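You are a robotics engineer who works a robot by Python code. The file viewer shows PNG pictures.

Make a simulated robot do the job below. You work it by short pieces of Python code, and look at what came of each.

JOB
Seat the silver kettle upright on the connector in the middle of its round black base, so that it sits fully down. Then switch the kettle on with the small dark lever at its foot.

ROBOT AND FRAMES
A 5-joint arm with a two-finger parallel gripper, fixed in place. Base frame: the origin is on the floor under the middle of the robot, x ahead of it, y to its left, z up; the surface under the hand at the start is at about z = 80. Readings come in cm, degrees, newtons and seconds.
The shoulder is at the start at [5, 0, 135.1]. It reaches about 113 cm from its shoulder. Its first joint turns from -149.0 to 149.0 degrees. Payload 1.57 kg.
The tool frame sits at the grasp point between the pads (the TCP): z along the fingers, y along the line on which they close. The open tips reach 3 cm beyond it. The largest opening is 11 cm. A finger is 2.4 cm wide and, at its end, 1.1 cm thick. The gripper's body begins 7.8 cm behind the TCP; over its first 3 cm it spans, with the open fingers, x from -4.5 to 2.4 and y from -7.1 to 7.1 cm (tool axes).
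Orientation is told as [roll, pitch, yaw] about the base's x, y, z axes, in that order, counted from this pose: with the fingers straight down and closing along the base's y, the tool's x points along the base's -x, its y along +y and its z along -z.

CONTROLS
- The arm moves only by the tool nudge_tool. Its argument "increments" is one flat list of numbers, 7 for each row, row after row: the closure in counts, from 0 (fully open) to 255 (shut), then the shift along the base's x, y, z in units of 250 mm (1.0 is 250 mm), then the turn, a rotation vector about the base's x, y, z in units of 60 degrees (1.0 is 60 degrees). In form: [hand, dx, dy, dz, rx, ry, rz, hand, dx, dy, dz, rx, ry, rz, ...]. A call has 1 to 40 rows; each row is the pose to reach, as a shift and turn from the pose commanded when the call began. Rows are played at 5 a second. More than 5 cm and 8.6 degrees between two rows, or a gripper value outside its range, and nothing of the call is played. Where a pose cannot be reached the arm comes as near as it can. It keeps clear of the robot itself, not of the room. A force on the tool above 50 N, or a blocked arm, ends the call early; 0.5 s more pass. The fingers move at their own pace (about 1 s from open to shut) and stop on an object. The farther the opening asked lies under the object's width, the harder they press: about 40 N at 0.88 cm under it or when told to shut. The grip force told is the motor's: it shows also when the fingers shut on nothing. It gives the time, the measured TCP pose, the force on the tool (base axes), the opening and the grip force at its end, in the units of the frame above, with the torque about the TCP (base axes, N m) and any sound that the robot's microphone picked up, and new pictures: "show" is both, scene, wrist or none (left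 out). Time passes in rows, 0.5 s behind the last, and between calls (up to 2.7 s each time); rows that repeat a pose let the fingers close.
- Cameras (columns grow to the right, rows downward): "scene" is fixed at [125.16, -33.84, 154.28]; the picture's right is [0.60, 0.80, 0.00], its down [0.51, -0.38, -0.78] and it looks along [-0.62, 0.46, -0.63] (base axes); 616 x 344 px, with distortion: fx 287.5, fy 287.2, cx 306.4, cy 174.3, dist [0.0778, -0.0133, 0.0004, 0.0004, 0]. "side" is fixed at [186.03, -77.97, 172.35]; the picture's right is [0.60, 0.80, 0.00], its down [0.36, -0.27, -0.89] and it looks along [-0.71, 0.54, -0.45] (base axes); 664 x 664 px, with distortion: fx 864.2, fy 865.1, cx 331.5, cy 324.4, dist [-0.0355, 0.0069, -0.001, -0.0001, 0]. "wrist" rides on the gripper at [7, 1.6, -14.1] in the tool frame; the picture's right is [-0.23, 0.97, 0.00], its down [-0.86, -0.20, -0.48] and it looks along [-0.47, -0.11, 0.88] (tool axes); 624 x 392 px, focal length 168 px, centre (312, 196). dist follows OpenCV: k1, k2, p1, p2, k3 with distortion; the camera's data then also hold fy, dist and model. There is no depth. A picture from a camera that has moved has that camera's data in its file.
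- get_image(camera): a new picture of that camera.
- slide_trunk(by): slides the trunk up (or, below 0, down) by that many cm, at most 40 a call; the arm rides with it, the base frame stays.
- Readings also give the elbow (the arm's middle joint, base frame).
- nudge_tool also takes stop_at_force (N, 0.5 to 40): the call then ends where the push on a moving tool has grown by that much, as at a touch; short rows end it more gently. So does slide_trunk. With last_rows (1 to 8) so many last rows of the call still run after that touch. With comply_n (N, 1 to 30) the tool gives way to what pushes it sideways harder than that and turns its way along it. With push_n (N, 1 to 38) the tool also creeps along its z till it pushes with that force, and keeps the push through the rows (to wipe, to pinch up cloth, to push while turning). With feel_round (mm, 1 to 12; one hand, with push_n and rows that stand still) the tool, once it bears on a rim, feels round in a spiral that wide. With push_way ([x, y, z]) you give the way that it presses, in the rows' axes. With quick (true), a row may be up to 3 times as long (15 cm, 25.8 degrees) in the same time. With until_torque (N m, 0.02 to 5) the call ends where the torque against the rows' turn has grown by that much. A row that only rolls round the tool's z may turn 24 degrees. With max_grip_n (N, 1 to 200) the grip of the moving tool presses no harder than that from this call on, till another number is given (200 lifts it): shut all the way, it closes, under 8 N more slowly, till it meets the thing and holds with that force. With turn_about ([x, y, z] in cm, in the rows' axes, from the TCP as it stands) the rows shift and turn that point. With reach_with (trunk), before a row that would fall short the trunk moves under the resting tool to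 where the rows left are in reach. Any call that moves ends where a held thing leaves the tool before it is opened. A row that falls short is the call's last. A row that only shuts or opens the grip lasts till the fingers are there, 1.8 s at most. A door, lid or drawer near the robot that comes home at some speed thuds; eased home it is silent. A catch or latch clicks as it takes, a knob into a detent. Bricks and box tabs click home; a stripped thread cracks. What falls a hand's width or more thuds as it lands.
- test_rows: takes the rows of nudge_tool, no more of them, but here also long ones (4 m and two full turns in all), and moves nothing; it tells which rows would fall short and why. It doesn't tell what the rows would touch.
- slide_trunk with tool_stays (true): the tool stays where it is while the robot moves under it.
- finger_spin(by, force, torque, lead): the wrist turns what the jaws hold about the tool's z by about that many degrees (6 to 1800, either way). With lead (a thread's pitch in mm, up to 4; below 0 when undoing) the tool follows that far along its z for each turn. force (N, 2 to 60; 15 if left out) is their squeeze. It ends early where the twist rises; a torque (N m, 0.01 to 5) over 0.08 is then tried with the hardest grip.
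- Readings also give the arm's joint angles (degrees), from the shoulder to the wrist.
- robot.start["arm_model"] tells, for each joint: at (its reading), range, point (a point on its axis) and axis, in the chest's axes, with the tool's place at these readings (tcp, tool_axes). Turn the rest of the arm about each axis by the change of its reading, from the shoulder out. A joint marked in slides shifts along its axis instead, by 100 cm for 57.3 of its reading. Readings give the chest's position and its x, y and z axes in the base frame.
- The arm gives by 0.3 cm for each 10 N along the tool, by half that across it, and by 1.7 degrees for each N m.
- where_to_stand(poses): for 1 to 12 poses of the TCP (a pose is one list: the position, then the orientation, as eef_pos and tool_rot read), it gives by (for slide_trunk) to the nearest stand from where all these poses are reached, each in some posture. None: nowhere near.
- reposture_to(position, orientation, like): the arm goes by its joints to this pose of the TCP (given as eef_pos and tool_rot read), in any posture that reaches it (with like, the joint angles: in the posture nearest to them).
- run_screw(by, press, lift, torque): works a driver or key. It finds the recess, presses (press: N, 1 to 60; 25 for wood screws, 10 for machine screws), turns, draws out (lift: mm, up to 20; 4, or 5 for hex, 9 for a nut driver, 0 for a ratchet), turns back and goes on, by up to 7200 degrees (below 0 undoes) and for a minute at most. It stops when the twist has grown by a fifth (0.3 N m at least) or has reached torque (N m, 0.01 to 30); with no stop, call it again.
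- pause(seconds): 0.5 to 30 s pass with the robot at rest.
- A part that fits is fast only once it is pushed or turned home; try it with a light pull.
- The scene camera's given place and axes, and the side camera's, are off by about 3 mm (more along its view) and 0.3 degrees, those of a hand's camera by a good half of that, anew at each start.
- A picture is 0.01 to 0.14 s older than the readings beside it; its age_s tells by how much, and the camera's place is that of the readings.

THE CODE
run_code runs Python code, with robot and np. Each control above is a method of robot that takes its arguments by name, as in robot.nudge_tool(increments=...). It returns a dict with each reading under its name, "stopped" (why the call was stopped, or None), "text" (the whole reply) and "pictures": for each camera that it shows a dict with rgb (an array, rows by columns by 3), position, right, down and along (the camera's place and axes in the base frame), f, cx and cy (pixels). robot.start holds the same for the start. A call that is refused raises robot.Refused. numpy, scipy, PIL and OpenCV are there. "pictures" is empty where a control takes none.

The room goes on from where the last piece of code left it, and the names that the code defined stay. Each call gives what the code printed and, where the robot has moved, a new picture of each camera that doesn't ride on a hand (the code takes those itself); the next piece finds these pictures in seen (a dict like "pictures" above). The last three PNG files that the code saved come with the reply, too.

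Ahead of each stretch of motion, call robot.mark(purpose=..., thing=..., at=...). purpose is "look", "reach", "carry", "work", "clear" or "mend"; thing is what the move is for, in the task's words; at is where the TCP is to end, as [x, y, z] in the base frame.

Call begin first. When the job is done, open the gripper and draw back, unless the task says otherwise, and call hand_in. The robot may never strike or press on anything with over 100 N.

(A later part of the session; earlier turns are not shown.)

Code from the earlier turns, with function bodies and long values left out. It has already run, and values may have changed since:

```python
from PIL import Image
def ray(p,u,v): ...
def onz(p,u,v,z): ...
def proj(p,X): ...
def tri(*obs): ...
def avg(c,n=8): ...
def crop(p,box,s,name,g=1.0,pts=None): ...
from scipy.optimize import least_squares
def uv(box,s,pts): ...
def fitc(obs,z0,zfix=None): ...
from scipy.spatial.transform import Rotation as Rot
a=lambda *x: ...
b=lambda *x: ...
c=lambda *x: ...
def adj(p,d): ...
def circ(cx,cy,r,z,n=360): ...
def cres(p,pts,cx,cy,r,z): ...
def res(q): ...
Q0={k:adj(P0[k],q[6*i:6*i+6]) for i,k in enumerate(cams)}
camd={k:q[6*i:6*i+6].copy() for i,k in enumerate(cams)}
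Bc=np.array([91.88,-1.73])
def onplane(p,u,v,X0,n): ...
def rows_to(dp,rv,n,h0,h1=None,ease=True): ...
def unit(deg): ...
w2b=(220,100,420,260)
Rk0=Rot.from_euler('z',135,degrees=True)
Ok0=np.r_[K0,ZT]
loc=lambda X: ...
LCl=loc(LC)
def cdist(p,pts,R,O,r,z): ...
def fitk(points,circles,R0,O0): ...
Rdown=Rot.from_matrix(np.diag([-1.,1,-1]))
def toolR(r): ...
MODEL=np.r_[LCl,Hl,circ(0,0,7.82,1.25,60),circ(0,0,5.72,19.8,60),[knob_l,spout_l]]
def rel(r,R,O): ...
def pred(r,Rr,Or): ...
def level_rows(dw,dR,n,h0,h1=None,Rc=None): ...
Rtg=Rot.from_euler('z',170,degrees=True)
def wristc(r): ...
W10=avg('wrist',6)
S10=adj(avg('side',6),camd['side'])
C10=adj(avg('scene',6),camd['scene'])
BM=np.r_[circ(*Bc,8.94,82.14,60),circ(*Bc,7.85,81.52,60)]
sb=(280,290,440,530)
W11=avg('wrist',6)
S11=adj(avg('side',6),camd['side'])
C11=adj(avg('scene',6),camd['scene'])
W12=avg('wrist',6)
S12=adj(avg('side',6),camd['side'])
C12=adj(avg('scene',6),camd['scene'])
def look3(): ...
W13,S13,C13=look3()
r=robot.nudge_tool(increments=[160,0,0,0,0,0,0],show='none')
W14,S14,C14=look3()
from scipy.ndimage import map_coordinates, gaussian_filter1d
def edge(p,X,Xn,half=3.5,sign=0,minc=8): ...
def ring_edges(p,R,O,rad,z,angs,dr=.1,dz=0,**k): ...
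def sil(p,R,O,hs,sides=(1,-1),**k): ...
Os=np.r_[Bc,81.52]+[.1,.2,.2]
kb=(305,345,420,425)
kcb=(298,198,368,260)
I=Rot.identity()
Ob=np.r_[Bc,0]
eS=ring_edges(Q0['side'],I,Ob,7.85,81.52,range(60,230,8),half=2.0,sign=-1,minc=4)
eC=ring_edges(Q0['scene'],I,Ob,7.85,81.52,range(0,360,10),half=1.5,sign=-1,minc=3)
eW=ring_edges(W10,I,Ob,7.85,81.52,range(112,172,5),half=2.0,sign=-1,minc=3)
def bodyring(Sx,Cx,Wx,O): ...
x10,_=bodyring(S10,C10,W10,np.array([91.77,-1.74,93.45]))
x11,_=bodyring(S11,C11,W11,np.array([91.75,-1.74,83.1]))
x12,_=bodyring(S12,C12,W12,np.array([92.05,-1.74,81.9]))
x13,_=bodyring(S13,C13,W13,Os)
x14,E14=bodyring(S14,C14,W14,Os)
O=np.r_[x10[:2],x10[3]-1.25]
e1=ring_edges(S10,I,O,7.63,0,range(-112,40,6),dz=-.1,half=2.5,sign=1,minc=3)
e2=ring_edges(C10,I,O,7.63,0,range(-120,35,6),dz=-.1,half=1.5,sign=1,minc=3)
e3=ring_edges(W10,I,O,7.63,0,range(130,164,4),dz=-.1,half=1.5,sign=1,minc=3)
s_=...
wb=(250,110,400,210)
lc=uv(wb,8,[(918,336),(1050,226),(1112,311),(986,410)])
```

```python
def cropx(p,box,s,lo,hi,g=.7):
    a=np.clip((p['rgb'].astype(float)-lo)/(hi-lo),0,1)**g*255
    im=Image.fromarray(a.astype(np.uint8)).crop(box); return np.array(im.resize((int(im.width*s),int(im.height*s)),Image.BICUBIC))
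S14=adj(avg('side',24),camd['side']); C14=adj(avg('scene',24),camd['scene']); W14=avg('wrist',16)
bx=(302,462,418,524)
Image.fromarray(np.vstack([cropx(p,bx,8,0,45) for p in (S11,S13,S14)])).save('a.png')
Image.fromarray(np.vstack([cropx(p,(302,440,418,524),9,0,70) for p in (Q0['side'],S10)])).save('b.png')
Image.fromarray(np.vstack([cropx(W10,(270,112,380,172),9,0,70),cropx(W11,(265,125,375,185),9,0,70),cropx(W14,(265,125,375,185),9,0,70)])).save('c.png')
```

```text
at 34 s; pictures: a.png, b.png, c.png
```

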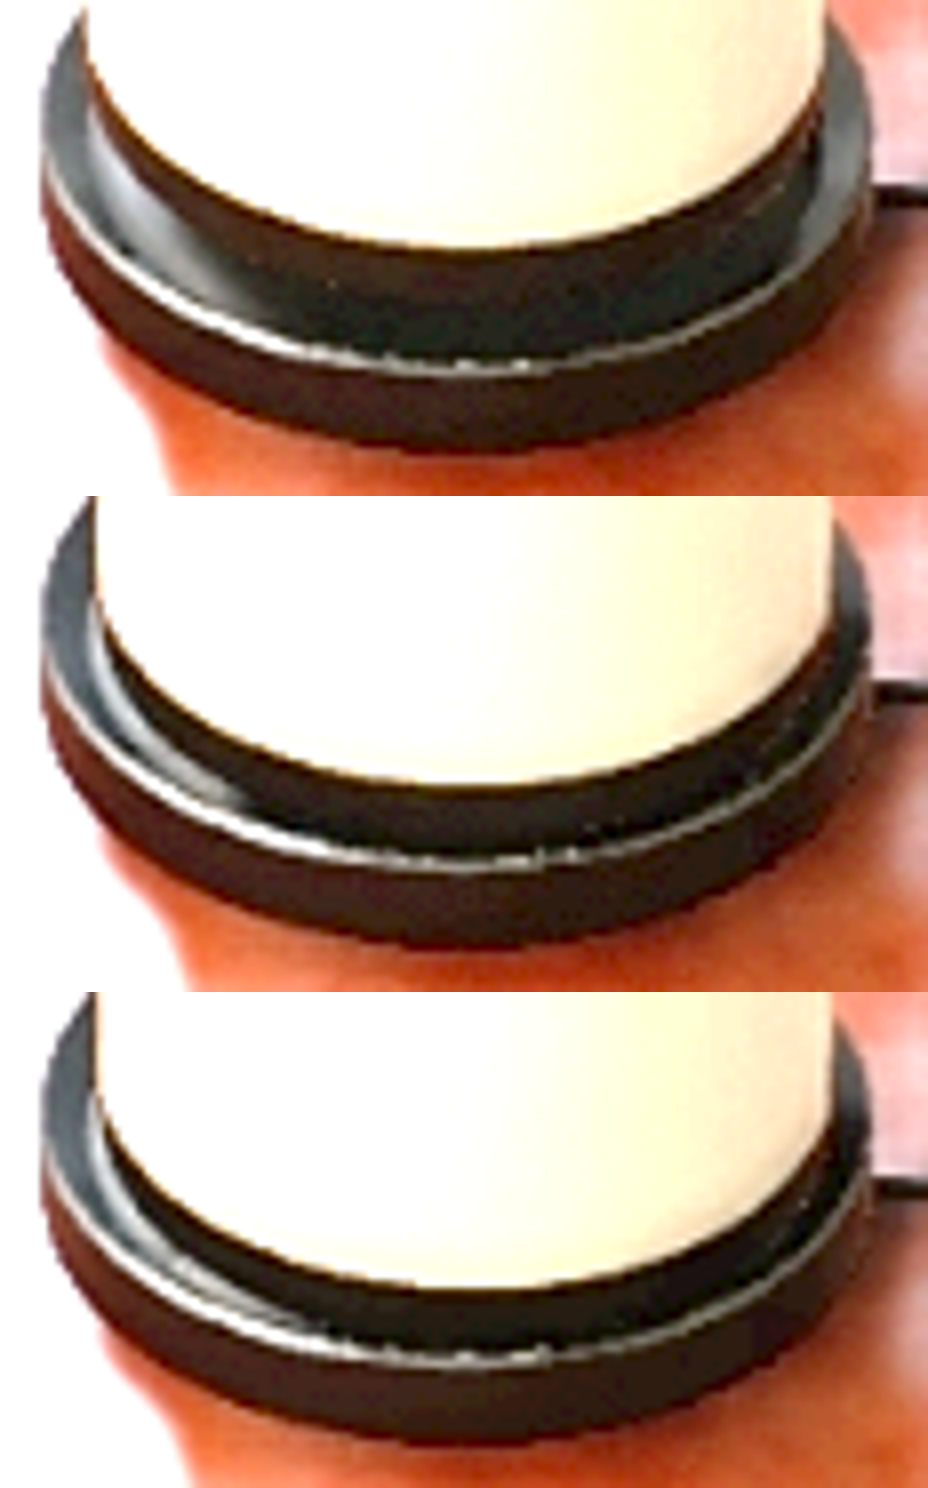

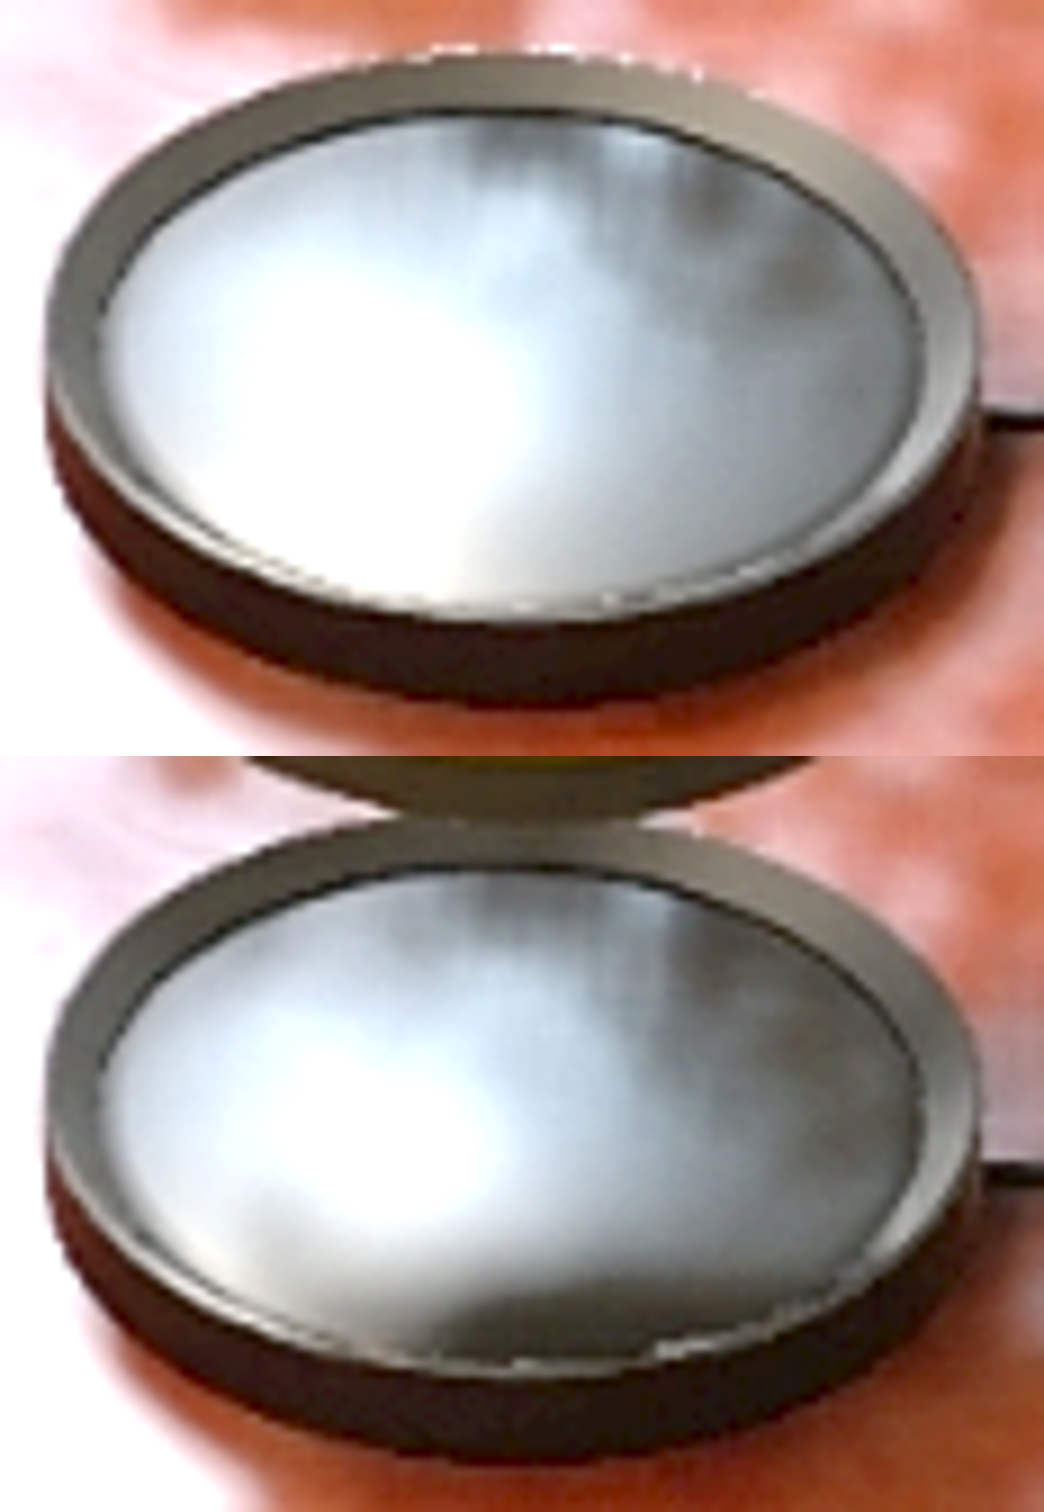

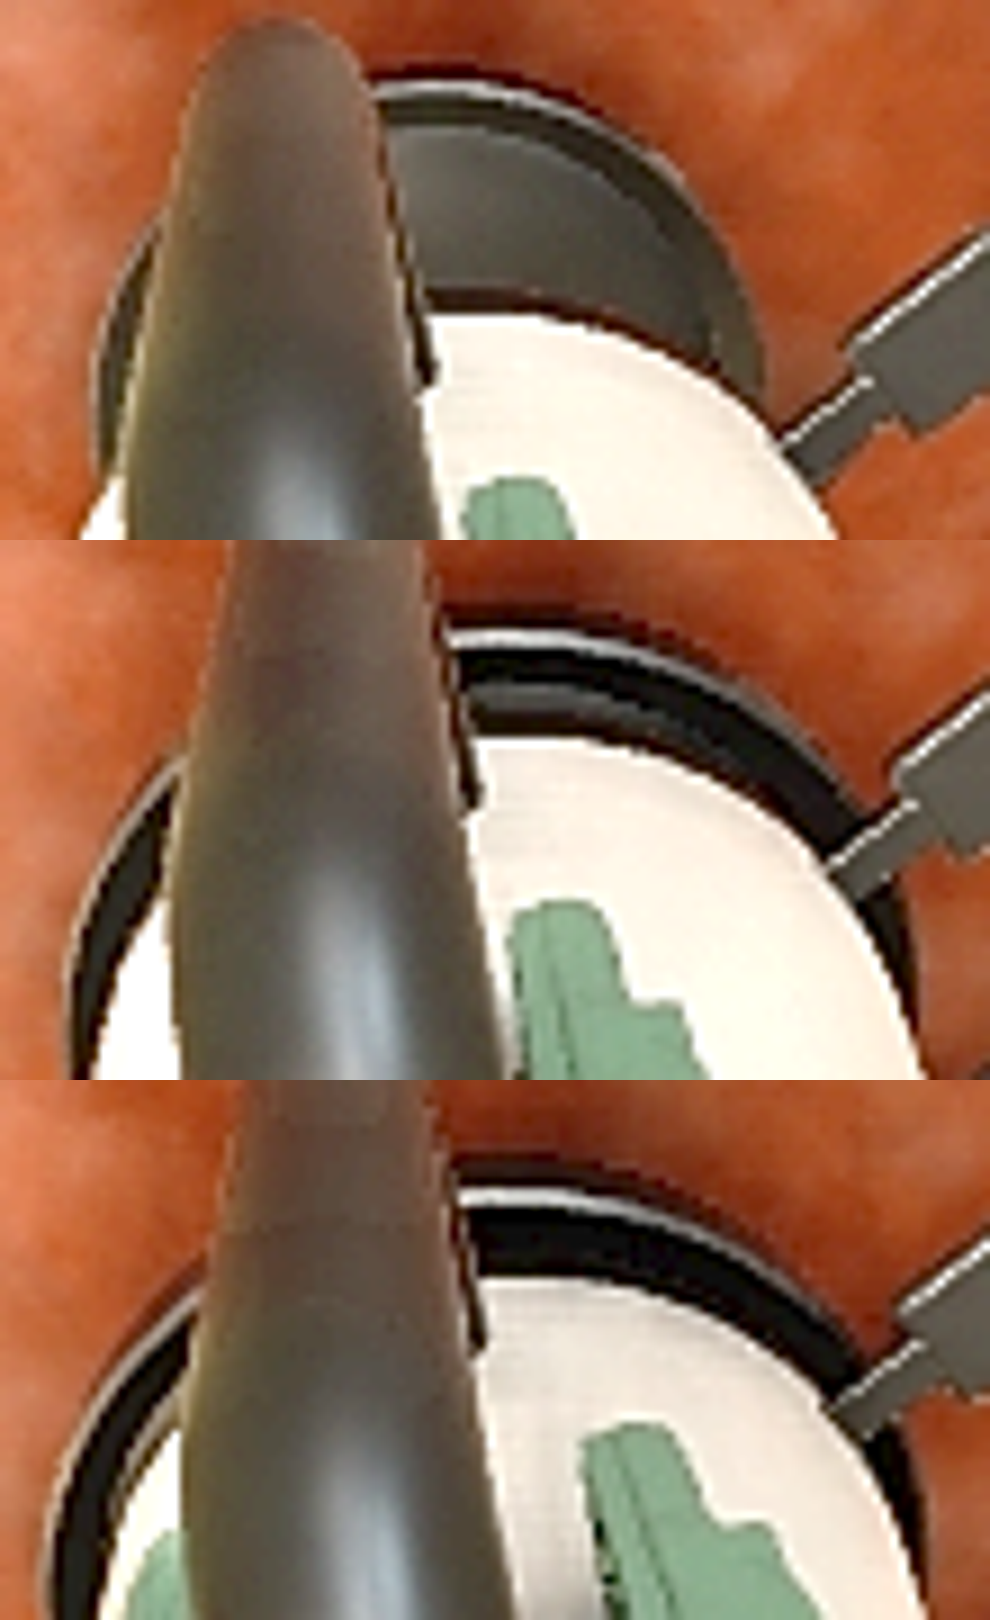

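```python
HS=[3,5,7,9,11,13,15]
def sil_pts(p,O):
    out=[]; c_=np.array(p['position'])-O; a0=np.degrees(np.arctan2(c_[1],c_[0]))
    for sg in(1,-1):
        for h in np.arange(3,16.1,.5):
            rad=np.interp(h,[1.4,3.8,7,10.4,13.3,16,18.4],[7.82,7.68,7.33,6.97,6.62,6.3,5.98])
            e=edge(p,rad*unit(a0+sg*92)+[0,0,h]+O,(rad+.1)*unit(a0+sg*92)+[0,0,h]+O,half=3,minc=6)
            if e is not None: out.append(ray(p,*e))
    return out
ST={}
for nm,(Sx,Cx,Wx,x) in dict(s10=(S10,C10,W10,x10),s11=(S11,C11,W11,x11),s12=(S12,C12,W12,x12),s13=(S13,C13,W13,x13),s14=(S14,C14,W14,x14)).items():
    O=np.r_[x[:2],x[3]-1.25]; _,(e1,e2,e3)=bodyring(Sx,Cx,Wx,O)
    ring=[ray(Sx,*e) for e in e1]+[ray(Cx,*e) for e in e2]+[ray(Wx,*e) for e in e3]
    lid=[ray(Sx,*e) for e in ring_edges(Sx,I,O-[0,0,.2],5.8,19.8,range(60,150,5),half=4,sign=1,minc=6)]+[ray(Cx,*e) for e in ring_edges(Cx,I,O-[0,0,.2],5.8,19.8,range(60,150,5),half=3,sign=1,minc=5)]
    ST[nm]=dict(O=O,ring=ring,lid=lid,sil=sil_pts(Sx,O)+sil_pts(Cx,O))
def loc_rays(rs_,R,O):
    o=R.inv().apply(np.array([x[0] for x in rs_])-O); d=R.inv().apply(np.array([x[1] for x in rs_])); return o,d
def rres(rs_,R,O,rad,z):
    o,d=loc_rays(rs_,R,O); X=o+d*((z-o[:,2])/d[:,2])[:,None]; rr=np.linalg.norm(X[:,:2],axis=1)
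    t=np.c_[-X[:,1]/rr,X[:,0]/rr,0*rr]; n=np.cross(d,t); n/=np.linalg.norm(n,axis=1)[:,None]
    return (rr-rad)*np.abs(np.sum(n[:,:2]*X[:,:2],1)/rr)
def f(q):
    out=[]
    for i,(nm,s) in enumerate(ST.items()):
        v=q[6+5*i:11+5*i]; O=s['O']+v[:3]; R=Rot.from_rotvec([v[3],v[4],0],degrees=True)
        o,d=loc_rays(s['sil'],R,O); t=-np.sum(o[:,:2]*d[:,:2],1)/np.sum(d[:,:2]**2,1); X=o+d*t[:,None]
        out+=[rres(s['ring'],R,O,q[0],1.25),rres(s['lid'],R,O,q[1],q[2]),np.linalg.norm(X[:,:2],axis=1)-(q[3]+q[4]*X[:,2]+q[5]*X[:,2]**2/100)]
    return np.concatenate(out+[[(q[2]-19.65)*.3,(q[1]-5.8)*.5]])
s_=least_squares(f,np.r_[7.85,5.8,19.7,8,-.11,0,np.zeros(25)],loss='soft_l1',f_scale=.04); print(s_.x[:6].round(2),np.median(np.abs(s_.fun)).round(3))
for i,(nm,s) in enumerate(ST.items()):
    v=s_.x[6+5*i:11+5*i]; O=s['O']+v[:3]; R=Rot.from_rotvec([v[3],v[4],0],degrees=True)
    print(nm,len(s['lid']),O.round(2),'rx,ry',v[3:].round(2),'edge z rear/front/52/232',[round(float((R.apply(7.7*unit(a_))+O)[2]),2) for a_ in(170,-10,52,232)])
```

```text
body ring 26 26 11 [91.82 -1.71  7.88 94.92] 0.26
body ring 26 26 11 [91.77 -1.63  7.89 84.53] 0.18
body ring 26 26 11 [92.03 -1.78  7.85 83.4 ] 0.12
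body ring 26 26 11 [91.86 -1.51  7.98 83.51] 0.19
body ring 26 26 11 [91.9  -1.48  7.91 83.28] 0.14
[ 7.93  5.86 19.43  8.06 -0.09 -0.1 ] 0.034
s10 30 [91.66 -1.7  93.8 ] rx,ry [0.45 2.2 ] edge z rear/front/52/232 [94.1, 93.5, 93.66, 93.93]
s11 34 [91.66 -1.65 83.43] rx,ry [0.27 1.5 ] edge z rear/front/52/232 [83.64, 83.23, 83.34, 83.53]
s12 29 [91.96 -1.76 82.34] rx,ry [0.57 0.89] edge z rear/front/52/232 [82.47, 82.21, 82.33, 82.35]
s13 32 [91.91 -1.5  82.19] rx,ry [ 0.14 -0.59] edge z rear/front/52/232 [82.11, 82.26, 82.25, 82.12]
s14 30 [91.85 -1.47 82.13] rx,ry [0.33 0.62] edge z rear/front/52/232 [82.22, 82.04, 82.11, 82.14]
at 34 s; pictures: none, as the robot has not moved
```

```python
KC=np.array([91.9,-1.48]); AZ=109.7; TILT=12.0
Rt0=toolR(r); T0=np.array(r['eef_pos']); wz=wristc(r)[2]
r0=np.linalg.norm(T0[:2]-KC); a0=np.degrees(np.arctan2(*(T0[:2]-KC)[::-1])); print(r0,a0)
r_end=11.7-1.2*np.cos(np.radians(TILT))+3*np.sin(np.radians(TILT))
sm=lambda x:(lambda s:3*s*s-2*s**3)(float(np.clip(x,0,1)))
rows=[];N=19
for i in range(1,N+1):
    rr=r0+(17.3-r0)*sm(i/7)+(r_end-17.3)*sm((i-10)/9)
    k=sm((i-5.5)/12.5); az=a0+(AZ-a0)*k
    e=np.array(r['tool_rot'])*(1-k)+np.array([0,-TILT,AZ-180])*k
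    Ri=Rot.from_euler('xyz',e,degrees=True)*Rdown
    X=np.r_[KC,0]+rr*unit(az); X[2]=wz+23.8*Ri.apply([0,0,1])[2]
    h=160+95*sm((i-7)/7)
    rows+=[float(x) for x in [h,*((X-T0)/25),*((Ri*Rt0.inv()).as_rotvec(degrees=True)/60)]]
    print(i,round(rr,1),round(az,1),X.round(1),round(h))
t=robot.test_rows(increments=rows)['text']; print(t)
if 'every row' in t:
    robot.mark(purpose="reach",thing="small dark lever at the kettle's foot",at=[round(X[0],1),round(X[1],1),87.3])
    r=robot.nudge_tool(increments=rows,show='none'); print(r['text'])
Rk=Rot.from_euler('z',169.7,degrees=True); Ok=np.r_[KC,81.85]
W15=avg('wrist',6); S15=adj(avg('side',6),camd['side'])
crop(W15,(0,0,624,392),2,'a.png',0.7)
crop(W15,w2b,6,'b.png',0.6,np.r_[BM,Rk.apply(MODEL)+Ok])
crop(S15,sb,5,'c.png',0.6,np.r_[BM,Rk.apply(MODEL)+Ok])
```

```text
8.247551151705578 169.5211727378742
1 8.7 169.5 [83.3  0.1 95.1] 160
2 10.0 169.5 [82.   0.3 95.1] 160
3 11.8 169.5 [80.3  0.7 95.1] 160
4 13.7 169.5 [78.4  1.  95.1] 160
5 15.5 169.5 [76.7  1.3 95.1] 160
6 16.8 169.2 [75.4  1.7 95.1] 160
7 17.3 167.1 [75.   2.4 95.1] 160
8 17.3 163.3 [75.3  3.5 95.2] 165
9 17.3 158.1 [75.9  5.  95.2] 179
10 17.3 151.8 [76.6  6.7 95.2] 197
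11 17.1 145.0 [77.9  8.3 95.2] 218
12 16.5 137.8 [79.7  9.6 95.3] 236
13 15.7 130.8 [81.6 10.4 95.3] 250
14 14.7 124.2 [83.6 10.7 95.3] 255
15 13.7 118.4 [85.4 10.6 95.3] 255
16 12.7 113.8 [86.8 10.2 95.3] 255
17 11.9 110.8 [87.7  9.7 95.4] 255
18 11.4 109.7 [88.1  9.2 95.4] 255
19 11.1 109.7 [88.1  9.  95.4] 255
would fall short: row 1, 2, 3, 4, 5, 6, 7, 8, 9, 10, 11, 12, 13, 14, 15, 16, 17, 18, 19 (row 1: the arm can't take that pose from this posture; short by 0.6 cm and 0.0 degrees; no clear posture reaches the last pose from here; with reach_with the robot looks for a place from which the rows are in reach)
at 34 s; pictures: scene, side, a.png, b.png, c.png
```

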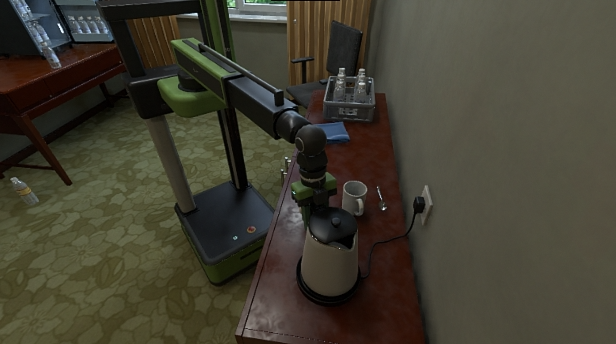

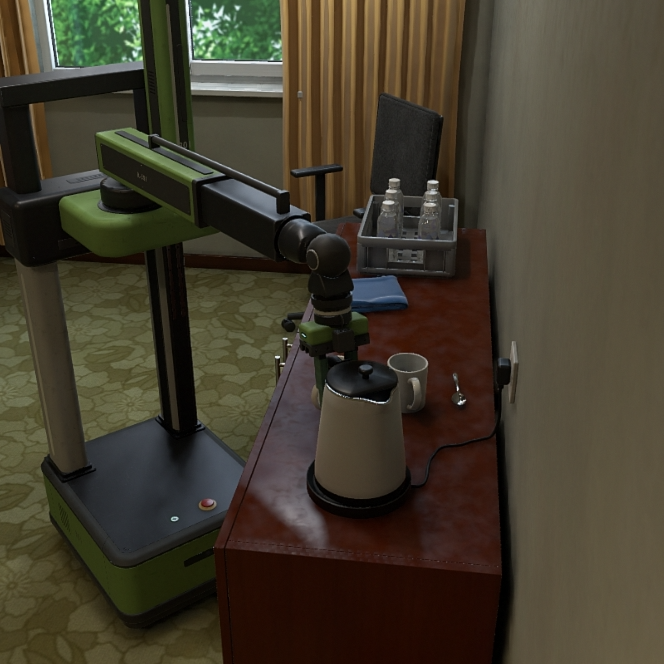

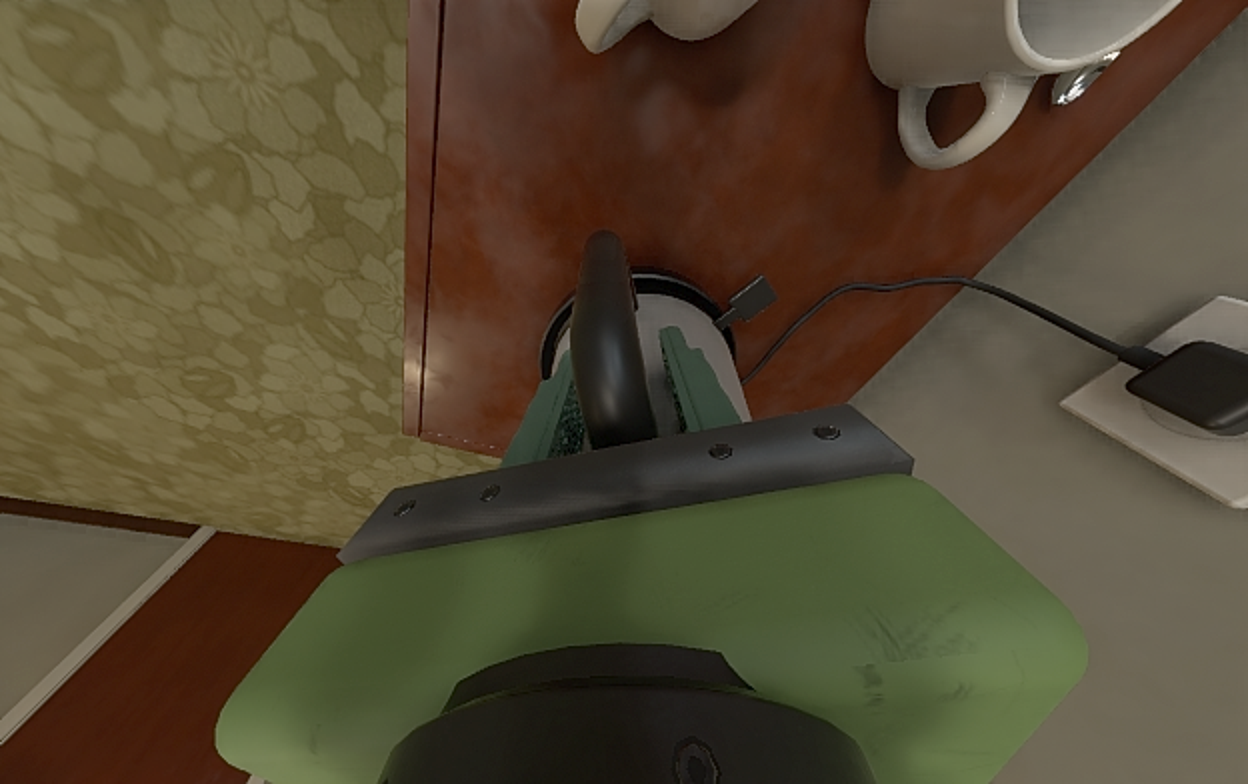

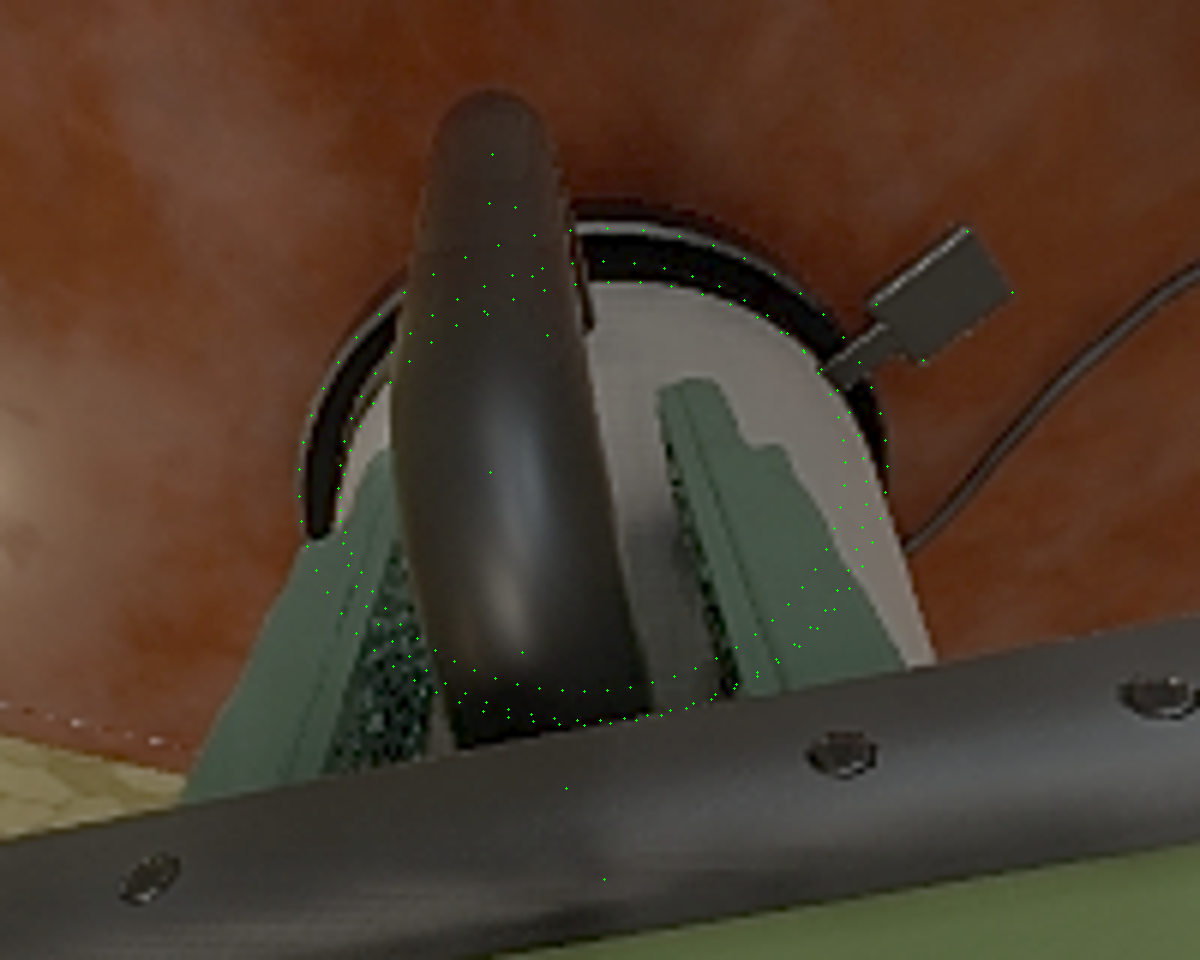

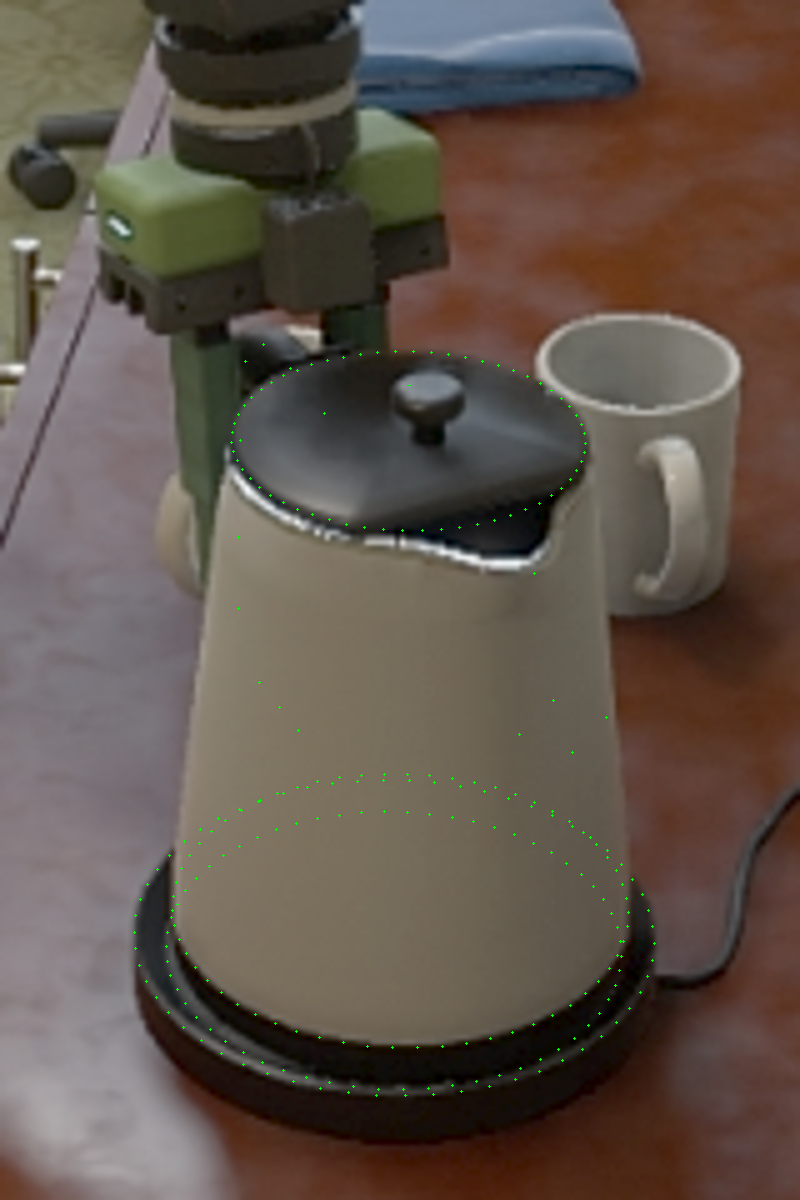

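```python
good=[]
for dz in (-0.7,-0.6,-0.5,-0.4,0.4,0.5,0.6,0.7):
    A_=np.array(rows).reshape(-1,7); A_[:,3]+=dz/25
    t=robot.test_rows(increments=[float(x) for x in A_.ravel()])['text']; print(dz,t[:40])
    if 'every row' in t: good.append(dz)
if good:
    A_=np.array(rows).reshape(-1,7); A_[:,3]+=float(np.mean(good))/25
    robot.mark(purpose="reach",thing="small dark lever at the kettle's foot",at=[88.1,9.0,87.3])
    r=robot.nudge_tool(increments=[float(x) for x in A_.ravel()],show='none'); print(r['text'])
    W15=avg('wrist',6); S15=adj(avg('side',6),camd['side'])
    crop(W15,(0,0,624,392),2,'a.png',0.7)
    crop(W15,w2b,6,'b.png',0.6,np.r_[BM,Rk.apply(MODEL)+Ok])
    crop(S15,sb,5,'c.png',0.6,np.r_[BM,Rk.apply(MODEL)+Ok])
```

```text
-0.7 would fall short: row 1, 2, 3, 4, 5, 6, 
-0.6 would fall short: row 1, 2, 3, 4, 5, 6, 
-0.5 would fall short: row 1, 2, 3, 4, 5, 6, 
-0.4 would fall short: row 1, 2, 3, 4, 5, 6, 
0.4 every row is in reach
0.5 every row is in reach
0.6 every row is in reach
0.7 every row is in reach
t: 38.5
eef_pos: [88.37, 8.78, 95.1]
tool_rot: [-0.5, -10.3, -70.4]
force: [-0.3, 0.0, 0.5]
moment: [0.0, -0.01, -0.03]
opening: 0.0
grip_force: 28.3
joint angles: [-8.9, 0.0, 0.0, 17.8, -10.1, -88.6, 79.4]
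elbow: [77.17, 11.18, 118.56]
joints allow a turn about the tool's z of: [90.0, -250.0]
trunk travel left (down, up): [-68.0, 29.0]
chest position: [0.11, 0.04, 118.37]
chest axes: [[1.0, 0.0, 0.0001], [0.0, 1.0, 0.0], [-0.0001, 0.0, 1.0]]
at 38 s; pictures: scene, side, a.png, b.png, c.png
```

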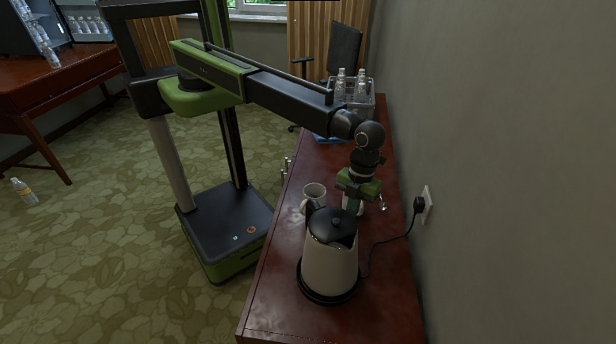

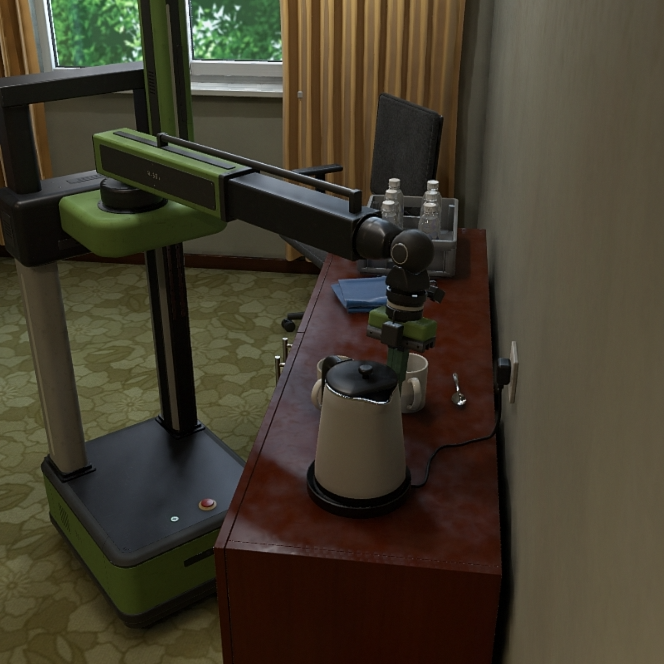

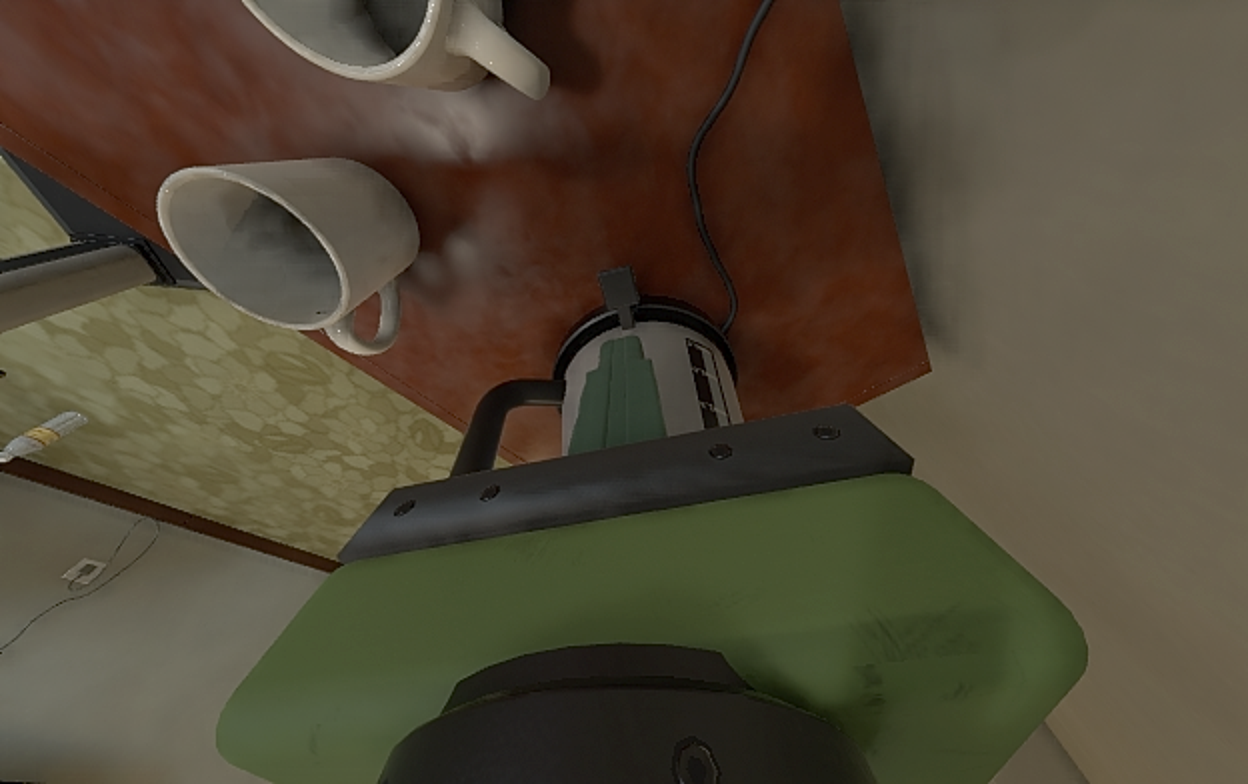

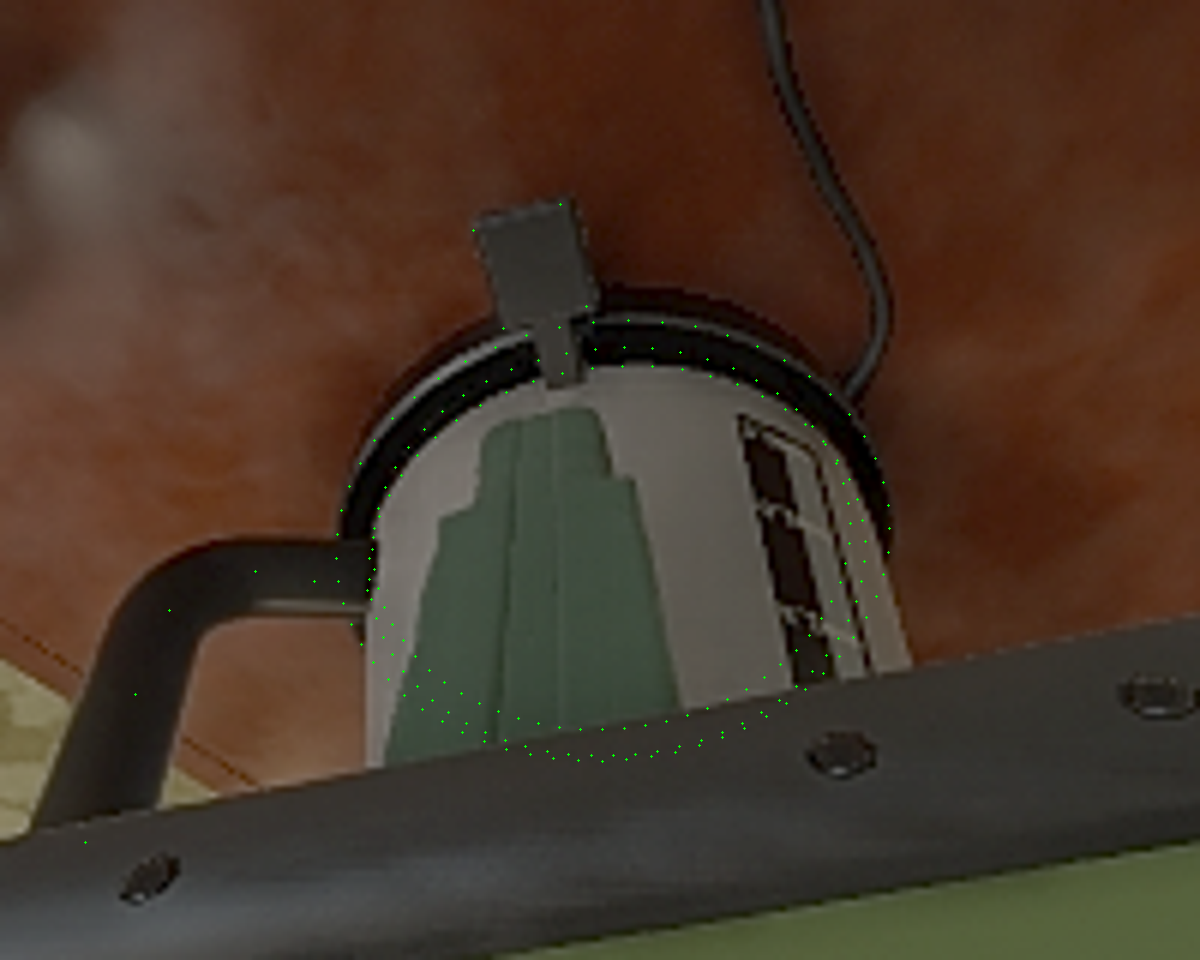

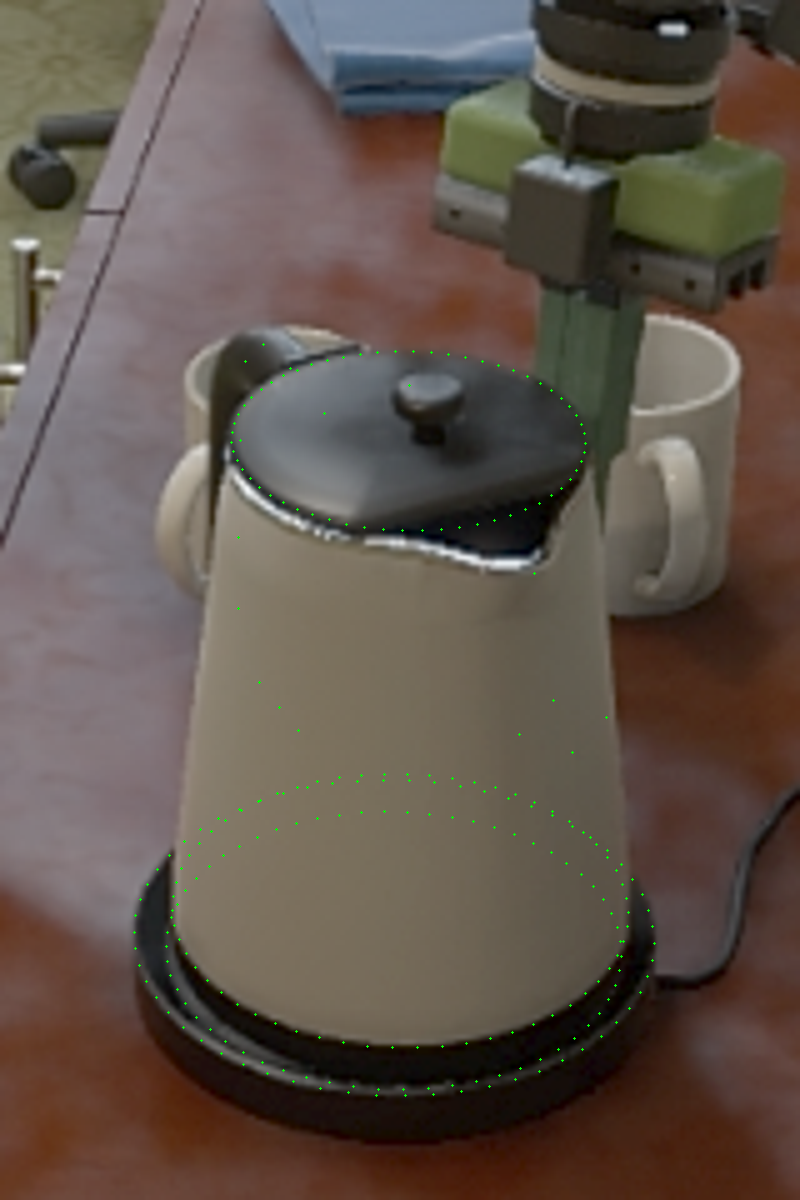

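```python
r=robot.slide_trunk(by=-7.0); print(r['text'])
W16=avg('wrist',6); S16=adj(avg('side',6),camd['side'])
lb=(270,120,370,200)
crop(W16,lb,10,'a.png',0.55,np.r_[BM,Rk.apply(MODEL)+Ok])
crop(S16,(300,300,460,530),5,'b.png',0.6)
Rt=toolR(r); T=np.array(r['eef_pos'])
for n,x in [('tip outer',[1.2,0,3]),('body',[-4.5,0,-7.8])]:
    X=T+Rt.apply(x); print(n,X.round(2),np.linalg.norm(X[:2]-KC).round(2))
lc15=uv(w2b,6,[(503,328),(477,220),(570,198),(598,308)])
for i in range(4): print(tri((W14,*lc[i]),(W15,*lc15[i]))[0].round(2))
```

```text
t: 39.9
eef_pos: [88.28, 8.93, 87.94]
tool_rot: [-0.1, -10.4, -70.4]
force: [0.1, -0.6, -1.0]
moment: [0.05, -0.01, 0.02]
opening: 0.0
grip_force: 28.4
joint angles: [-8.9, 0.0, 0.0, 17.7, -10.2, -88.3, 79.5]
elbow: [77.13, 11.35, 111.44]
trunk travel left (down, up): [-61.0, 36.0]
chest position: [0.03, -0.01, 111.53]
chest axes: [[1.0, 0.0, 0.0], [0.0, 1.0, -0.0001], [0.0, 0.0001, 1.0]]
tip outer [88.06  9.53 84.77] 11.66
body [89.31  6.09 96.42] 8.0
[87.62  7.33 83.96]
[86.71  9.98 83.76]
[88.82 10.77 83.82]
[89.85  8.17 83.89]
at 40 s; pictures: scene, side, a.png, b.png
```

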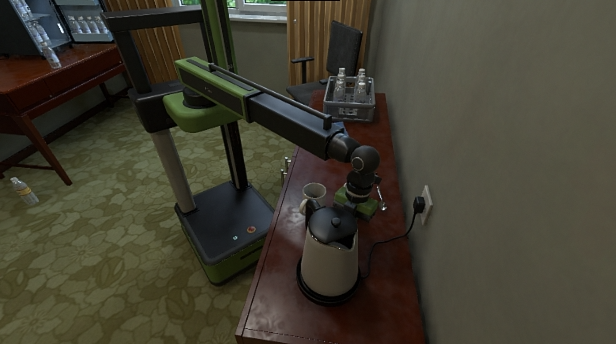

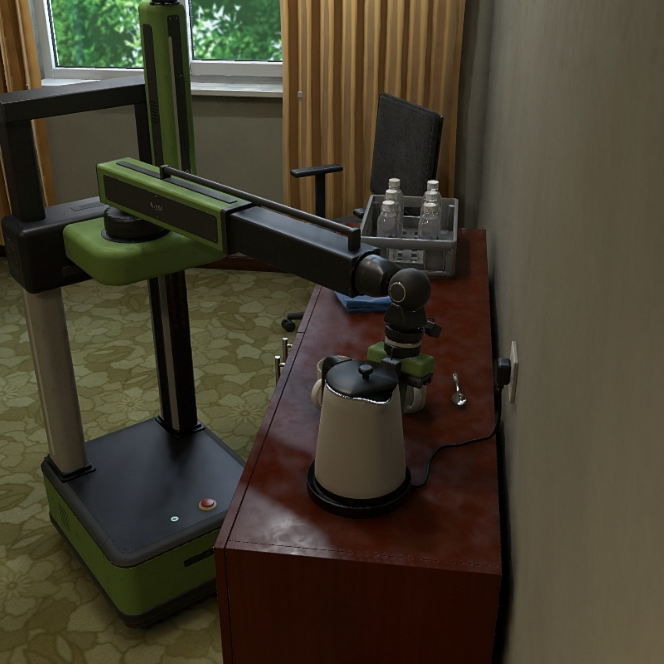

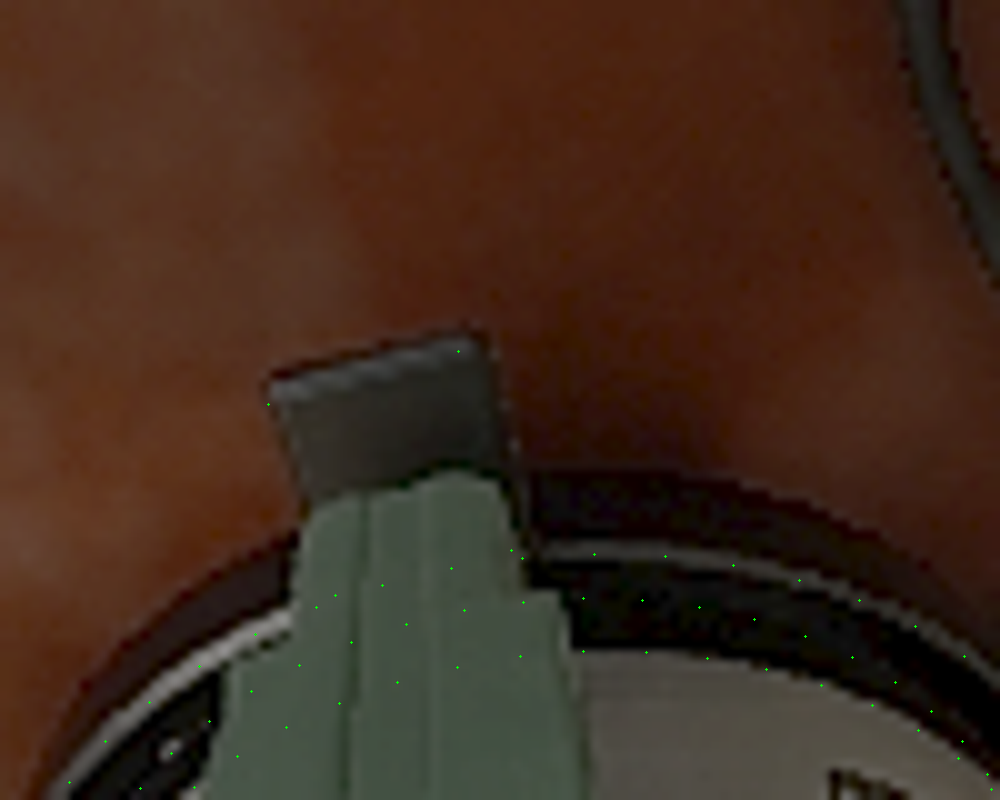

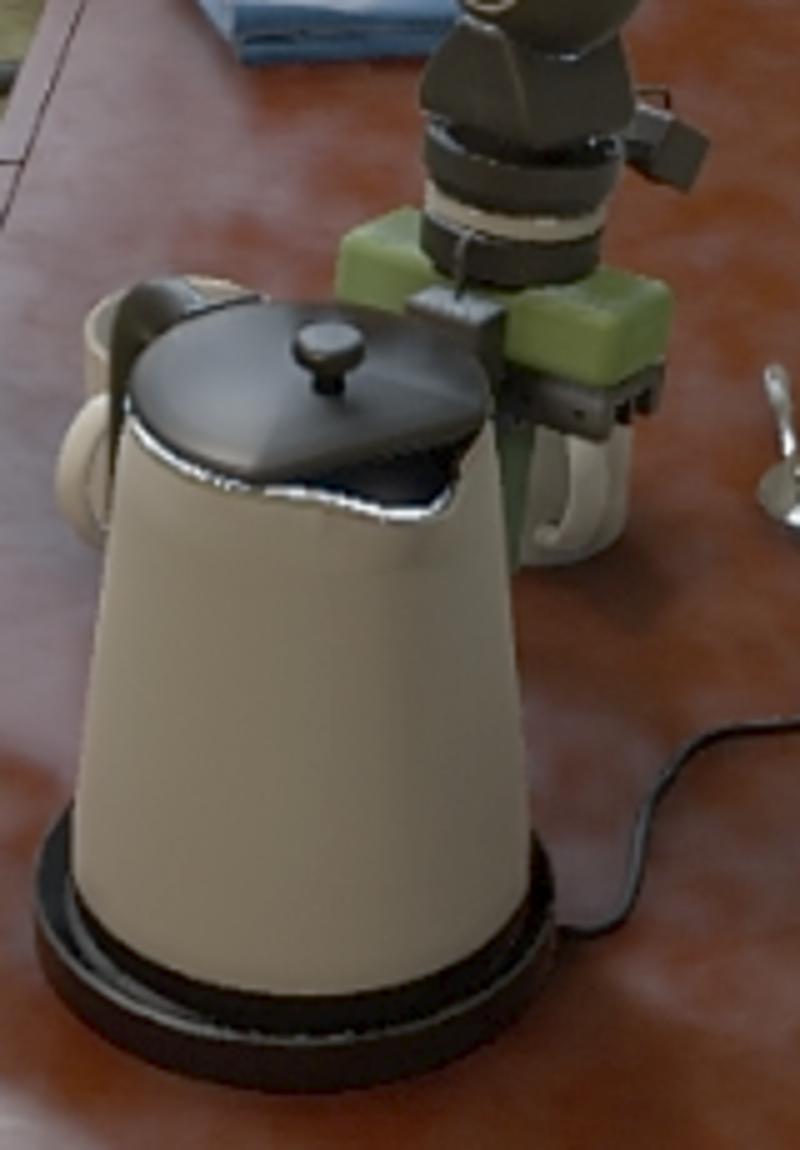

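```python
robot.mark(purpose="work",thing="small dark lever at the kettle's foot",at=[88.3,8.9,85.9])
r=robot.slide_trunk(by=-2.1,stop_at_force=9); print(r['text'])
W17=avg('wrist',6); S17=adj(avg('side',6),camd['side'])
crop(W17,lb,10,'a.png',0.55,np.r_[BM,Rk.apply(MODEL)+Ok])
crop(S17,(300,300,460,530),5,'b.png',0.6,Rk.apply(MODEL)+Ok)
crop(W17,(0,0,624,392),2,'c.png',0.7)
```

```text
t: 42.0
eef_pos: [88.28, 8.86, 86.38]
tool_rot: [-0.1, -10.5, -70.4]
force: [1.3, 1.0, 2.2]
moment: [-0.04, 0.01, 0.03]
opening: 0.0
grip_force: 27.5
joint angles: [-9.0, 0.0, 0.0, 17.7, -10.3, -88.2, 79.5]
elbow: [77.03, 11.55, 109.75]
trunk travel left (down, up): [-59.2, 37.8]
chest position: [0.05, 0.01, 109.67]
chest axes: [[1.0, 0.0, 0.0002], [0.0, 1.0, 0.0], [-0.0002, 0.0, 1.0]]
heard: click
stopped: the force on the tool changed by as much as was asked; the commanded pose is now the measured one
at 42 s; pictures: scene, side, a.png, b.png, c.png
```

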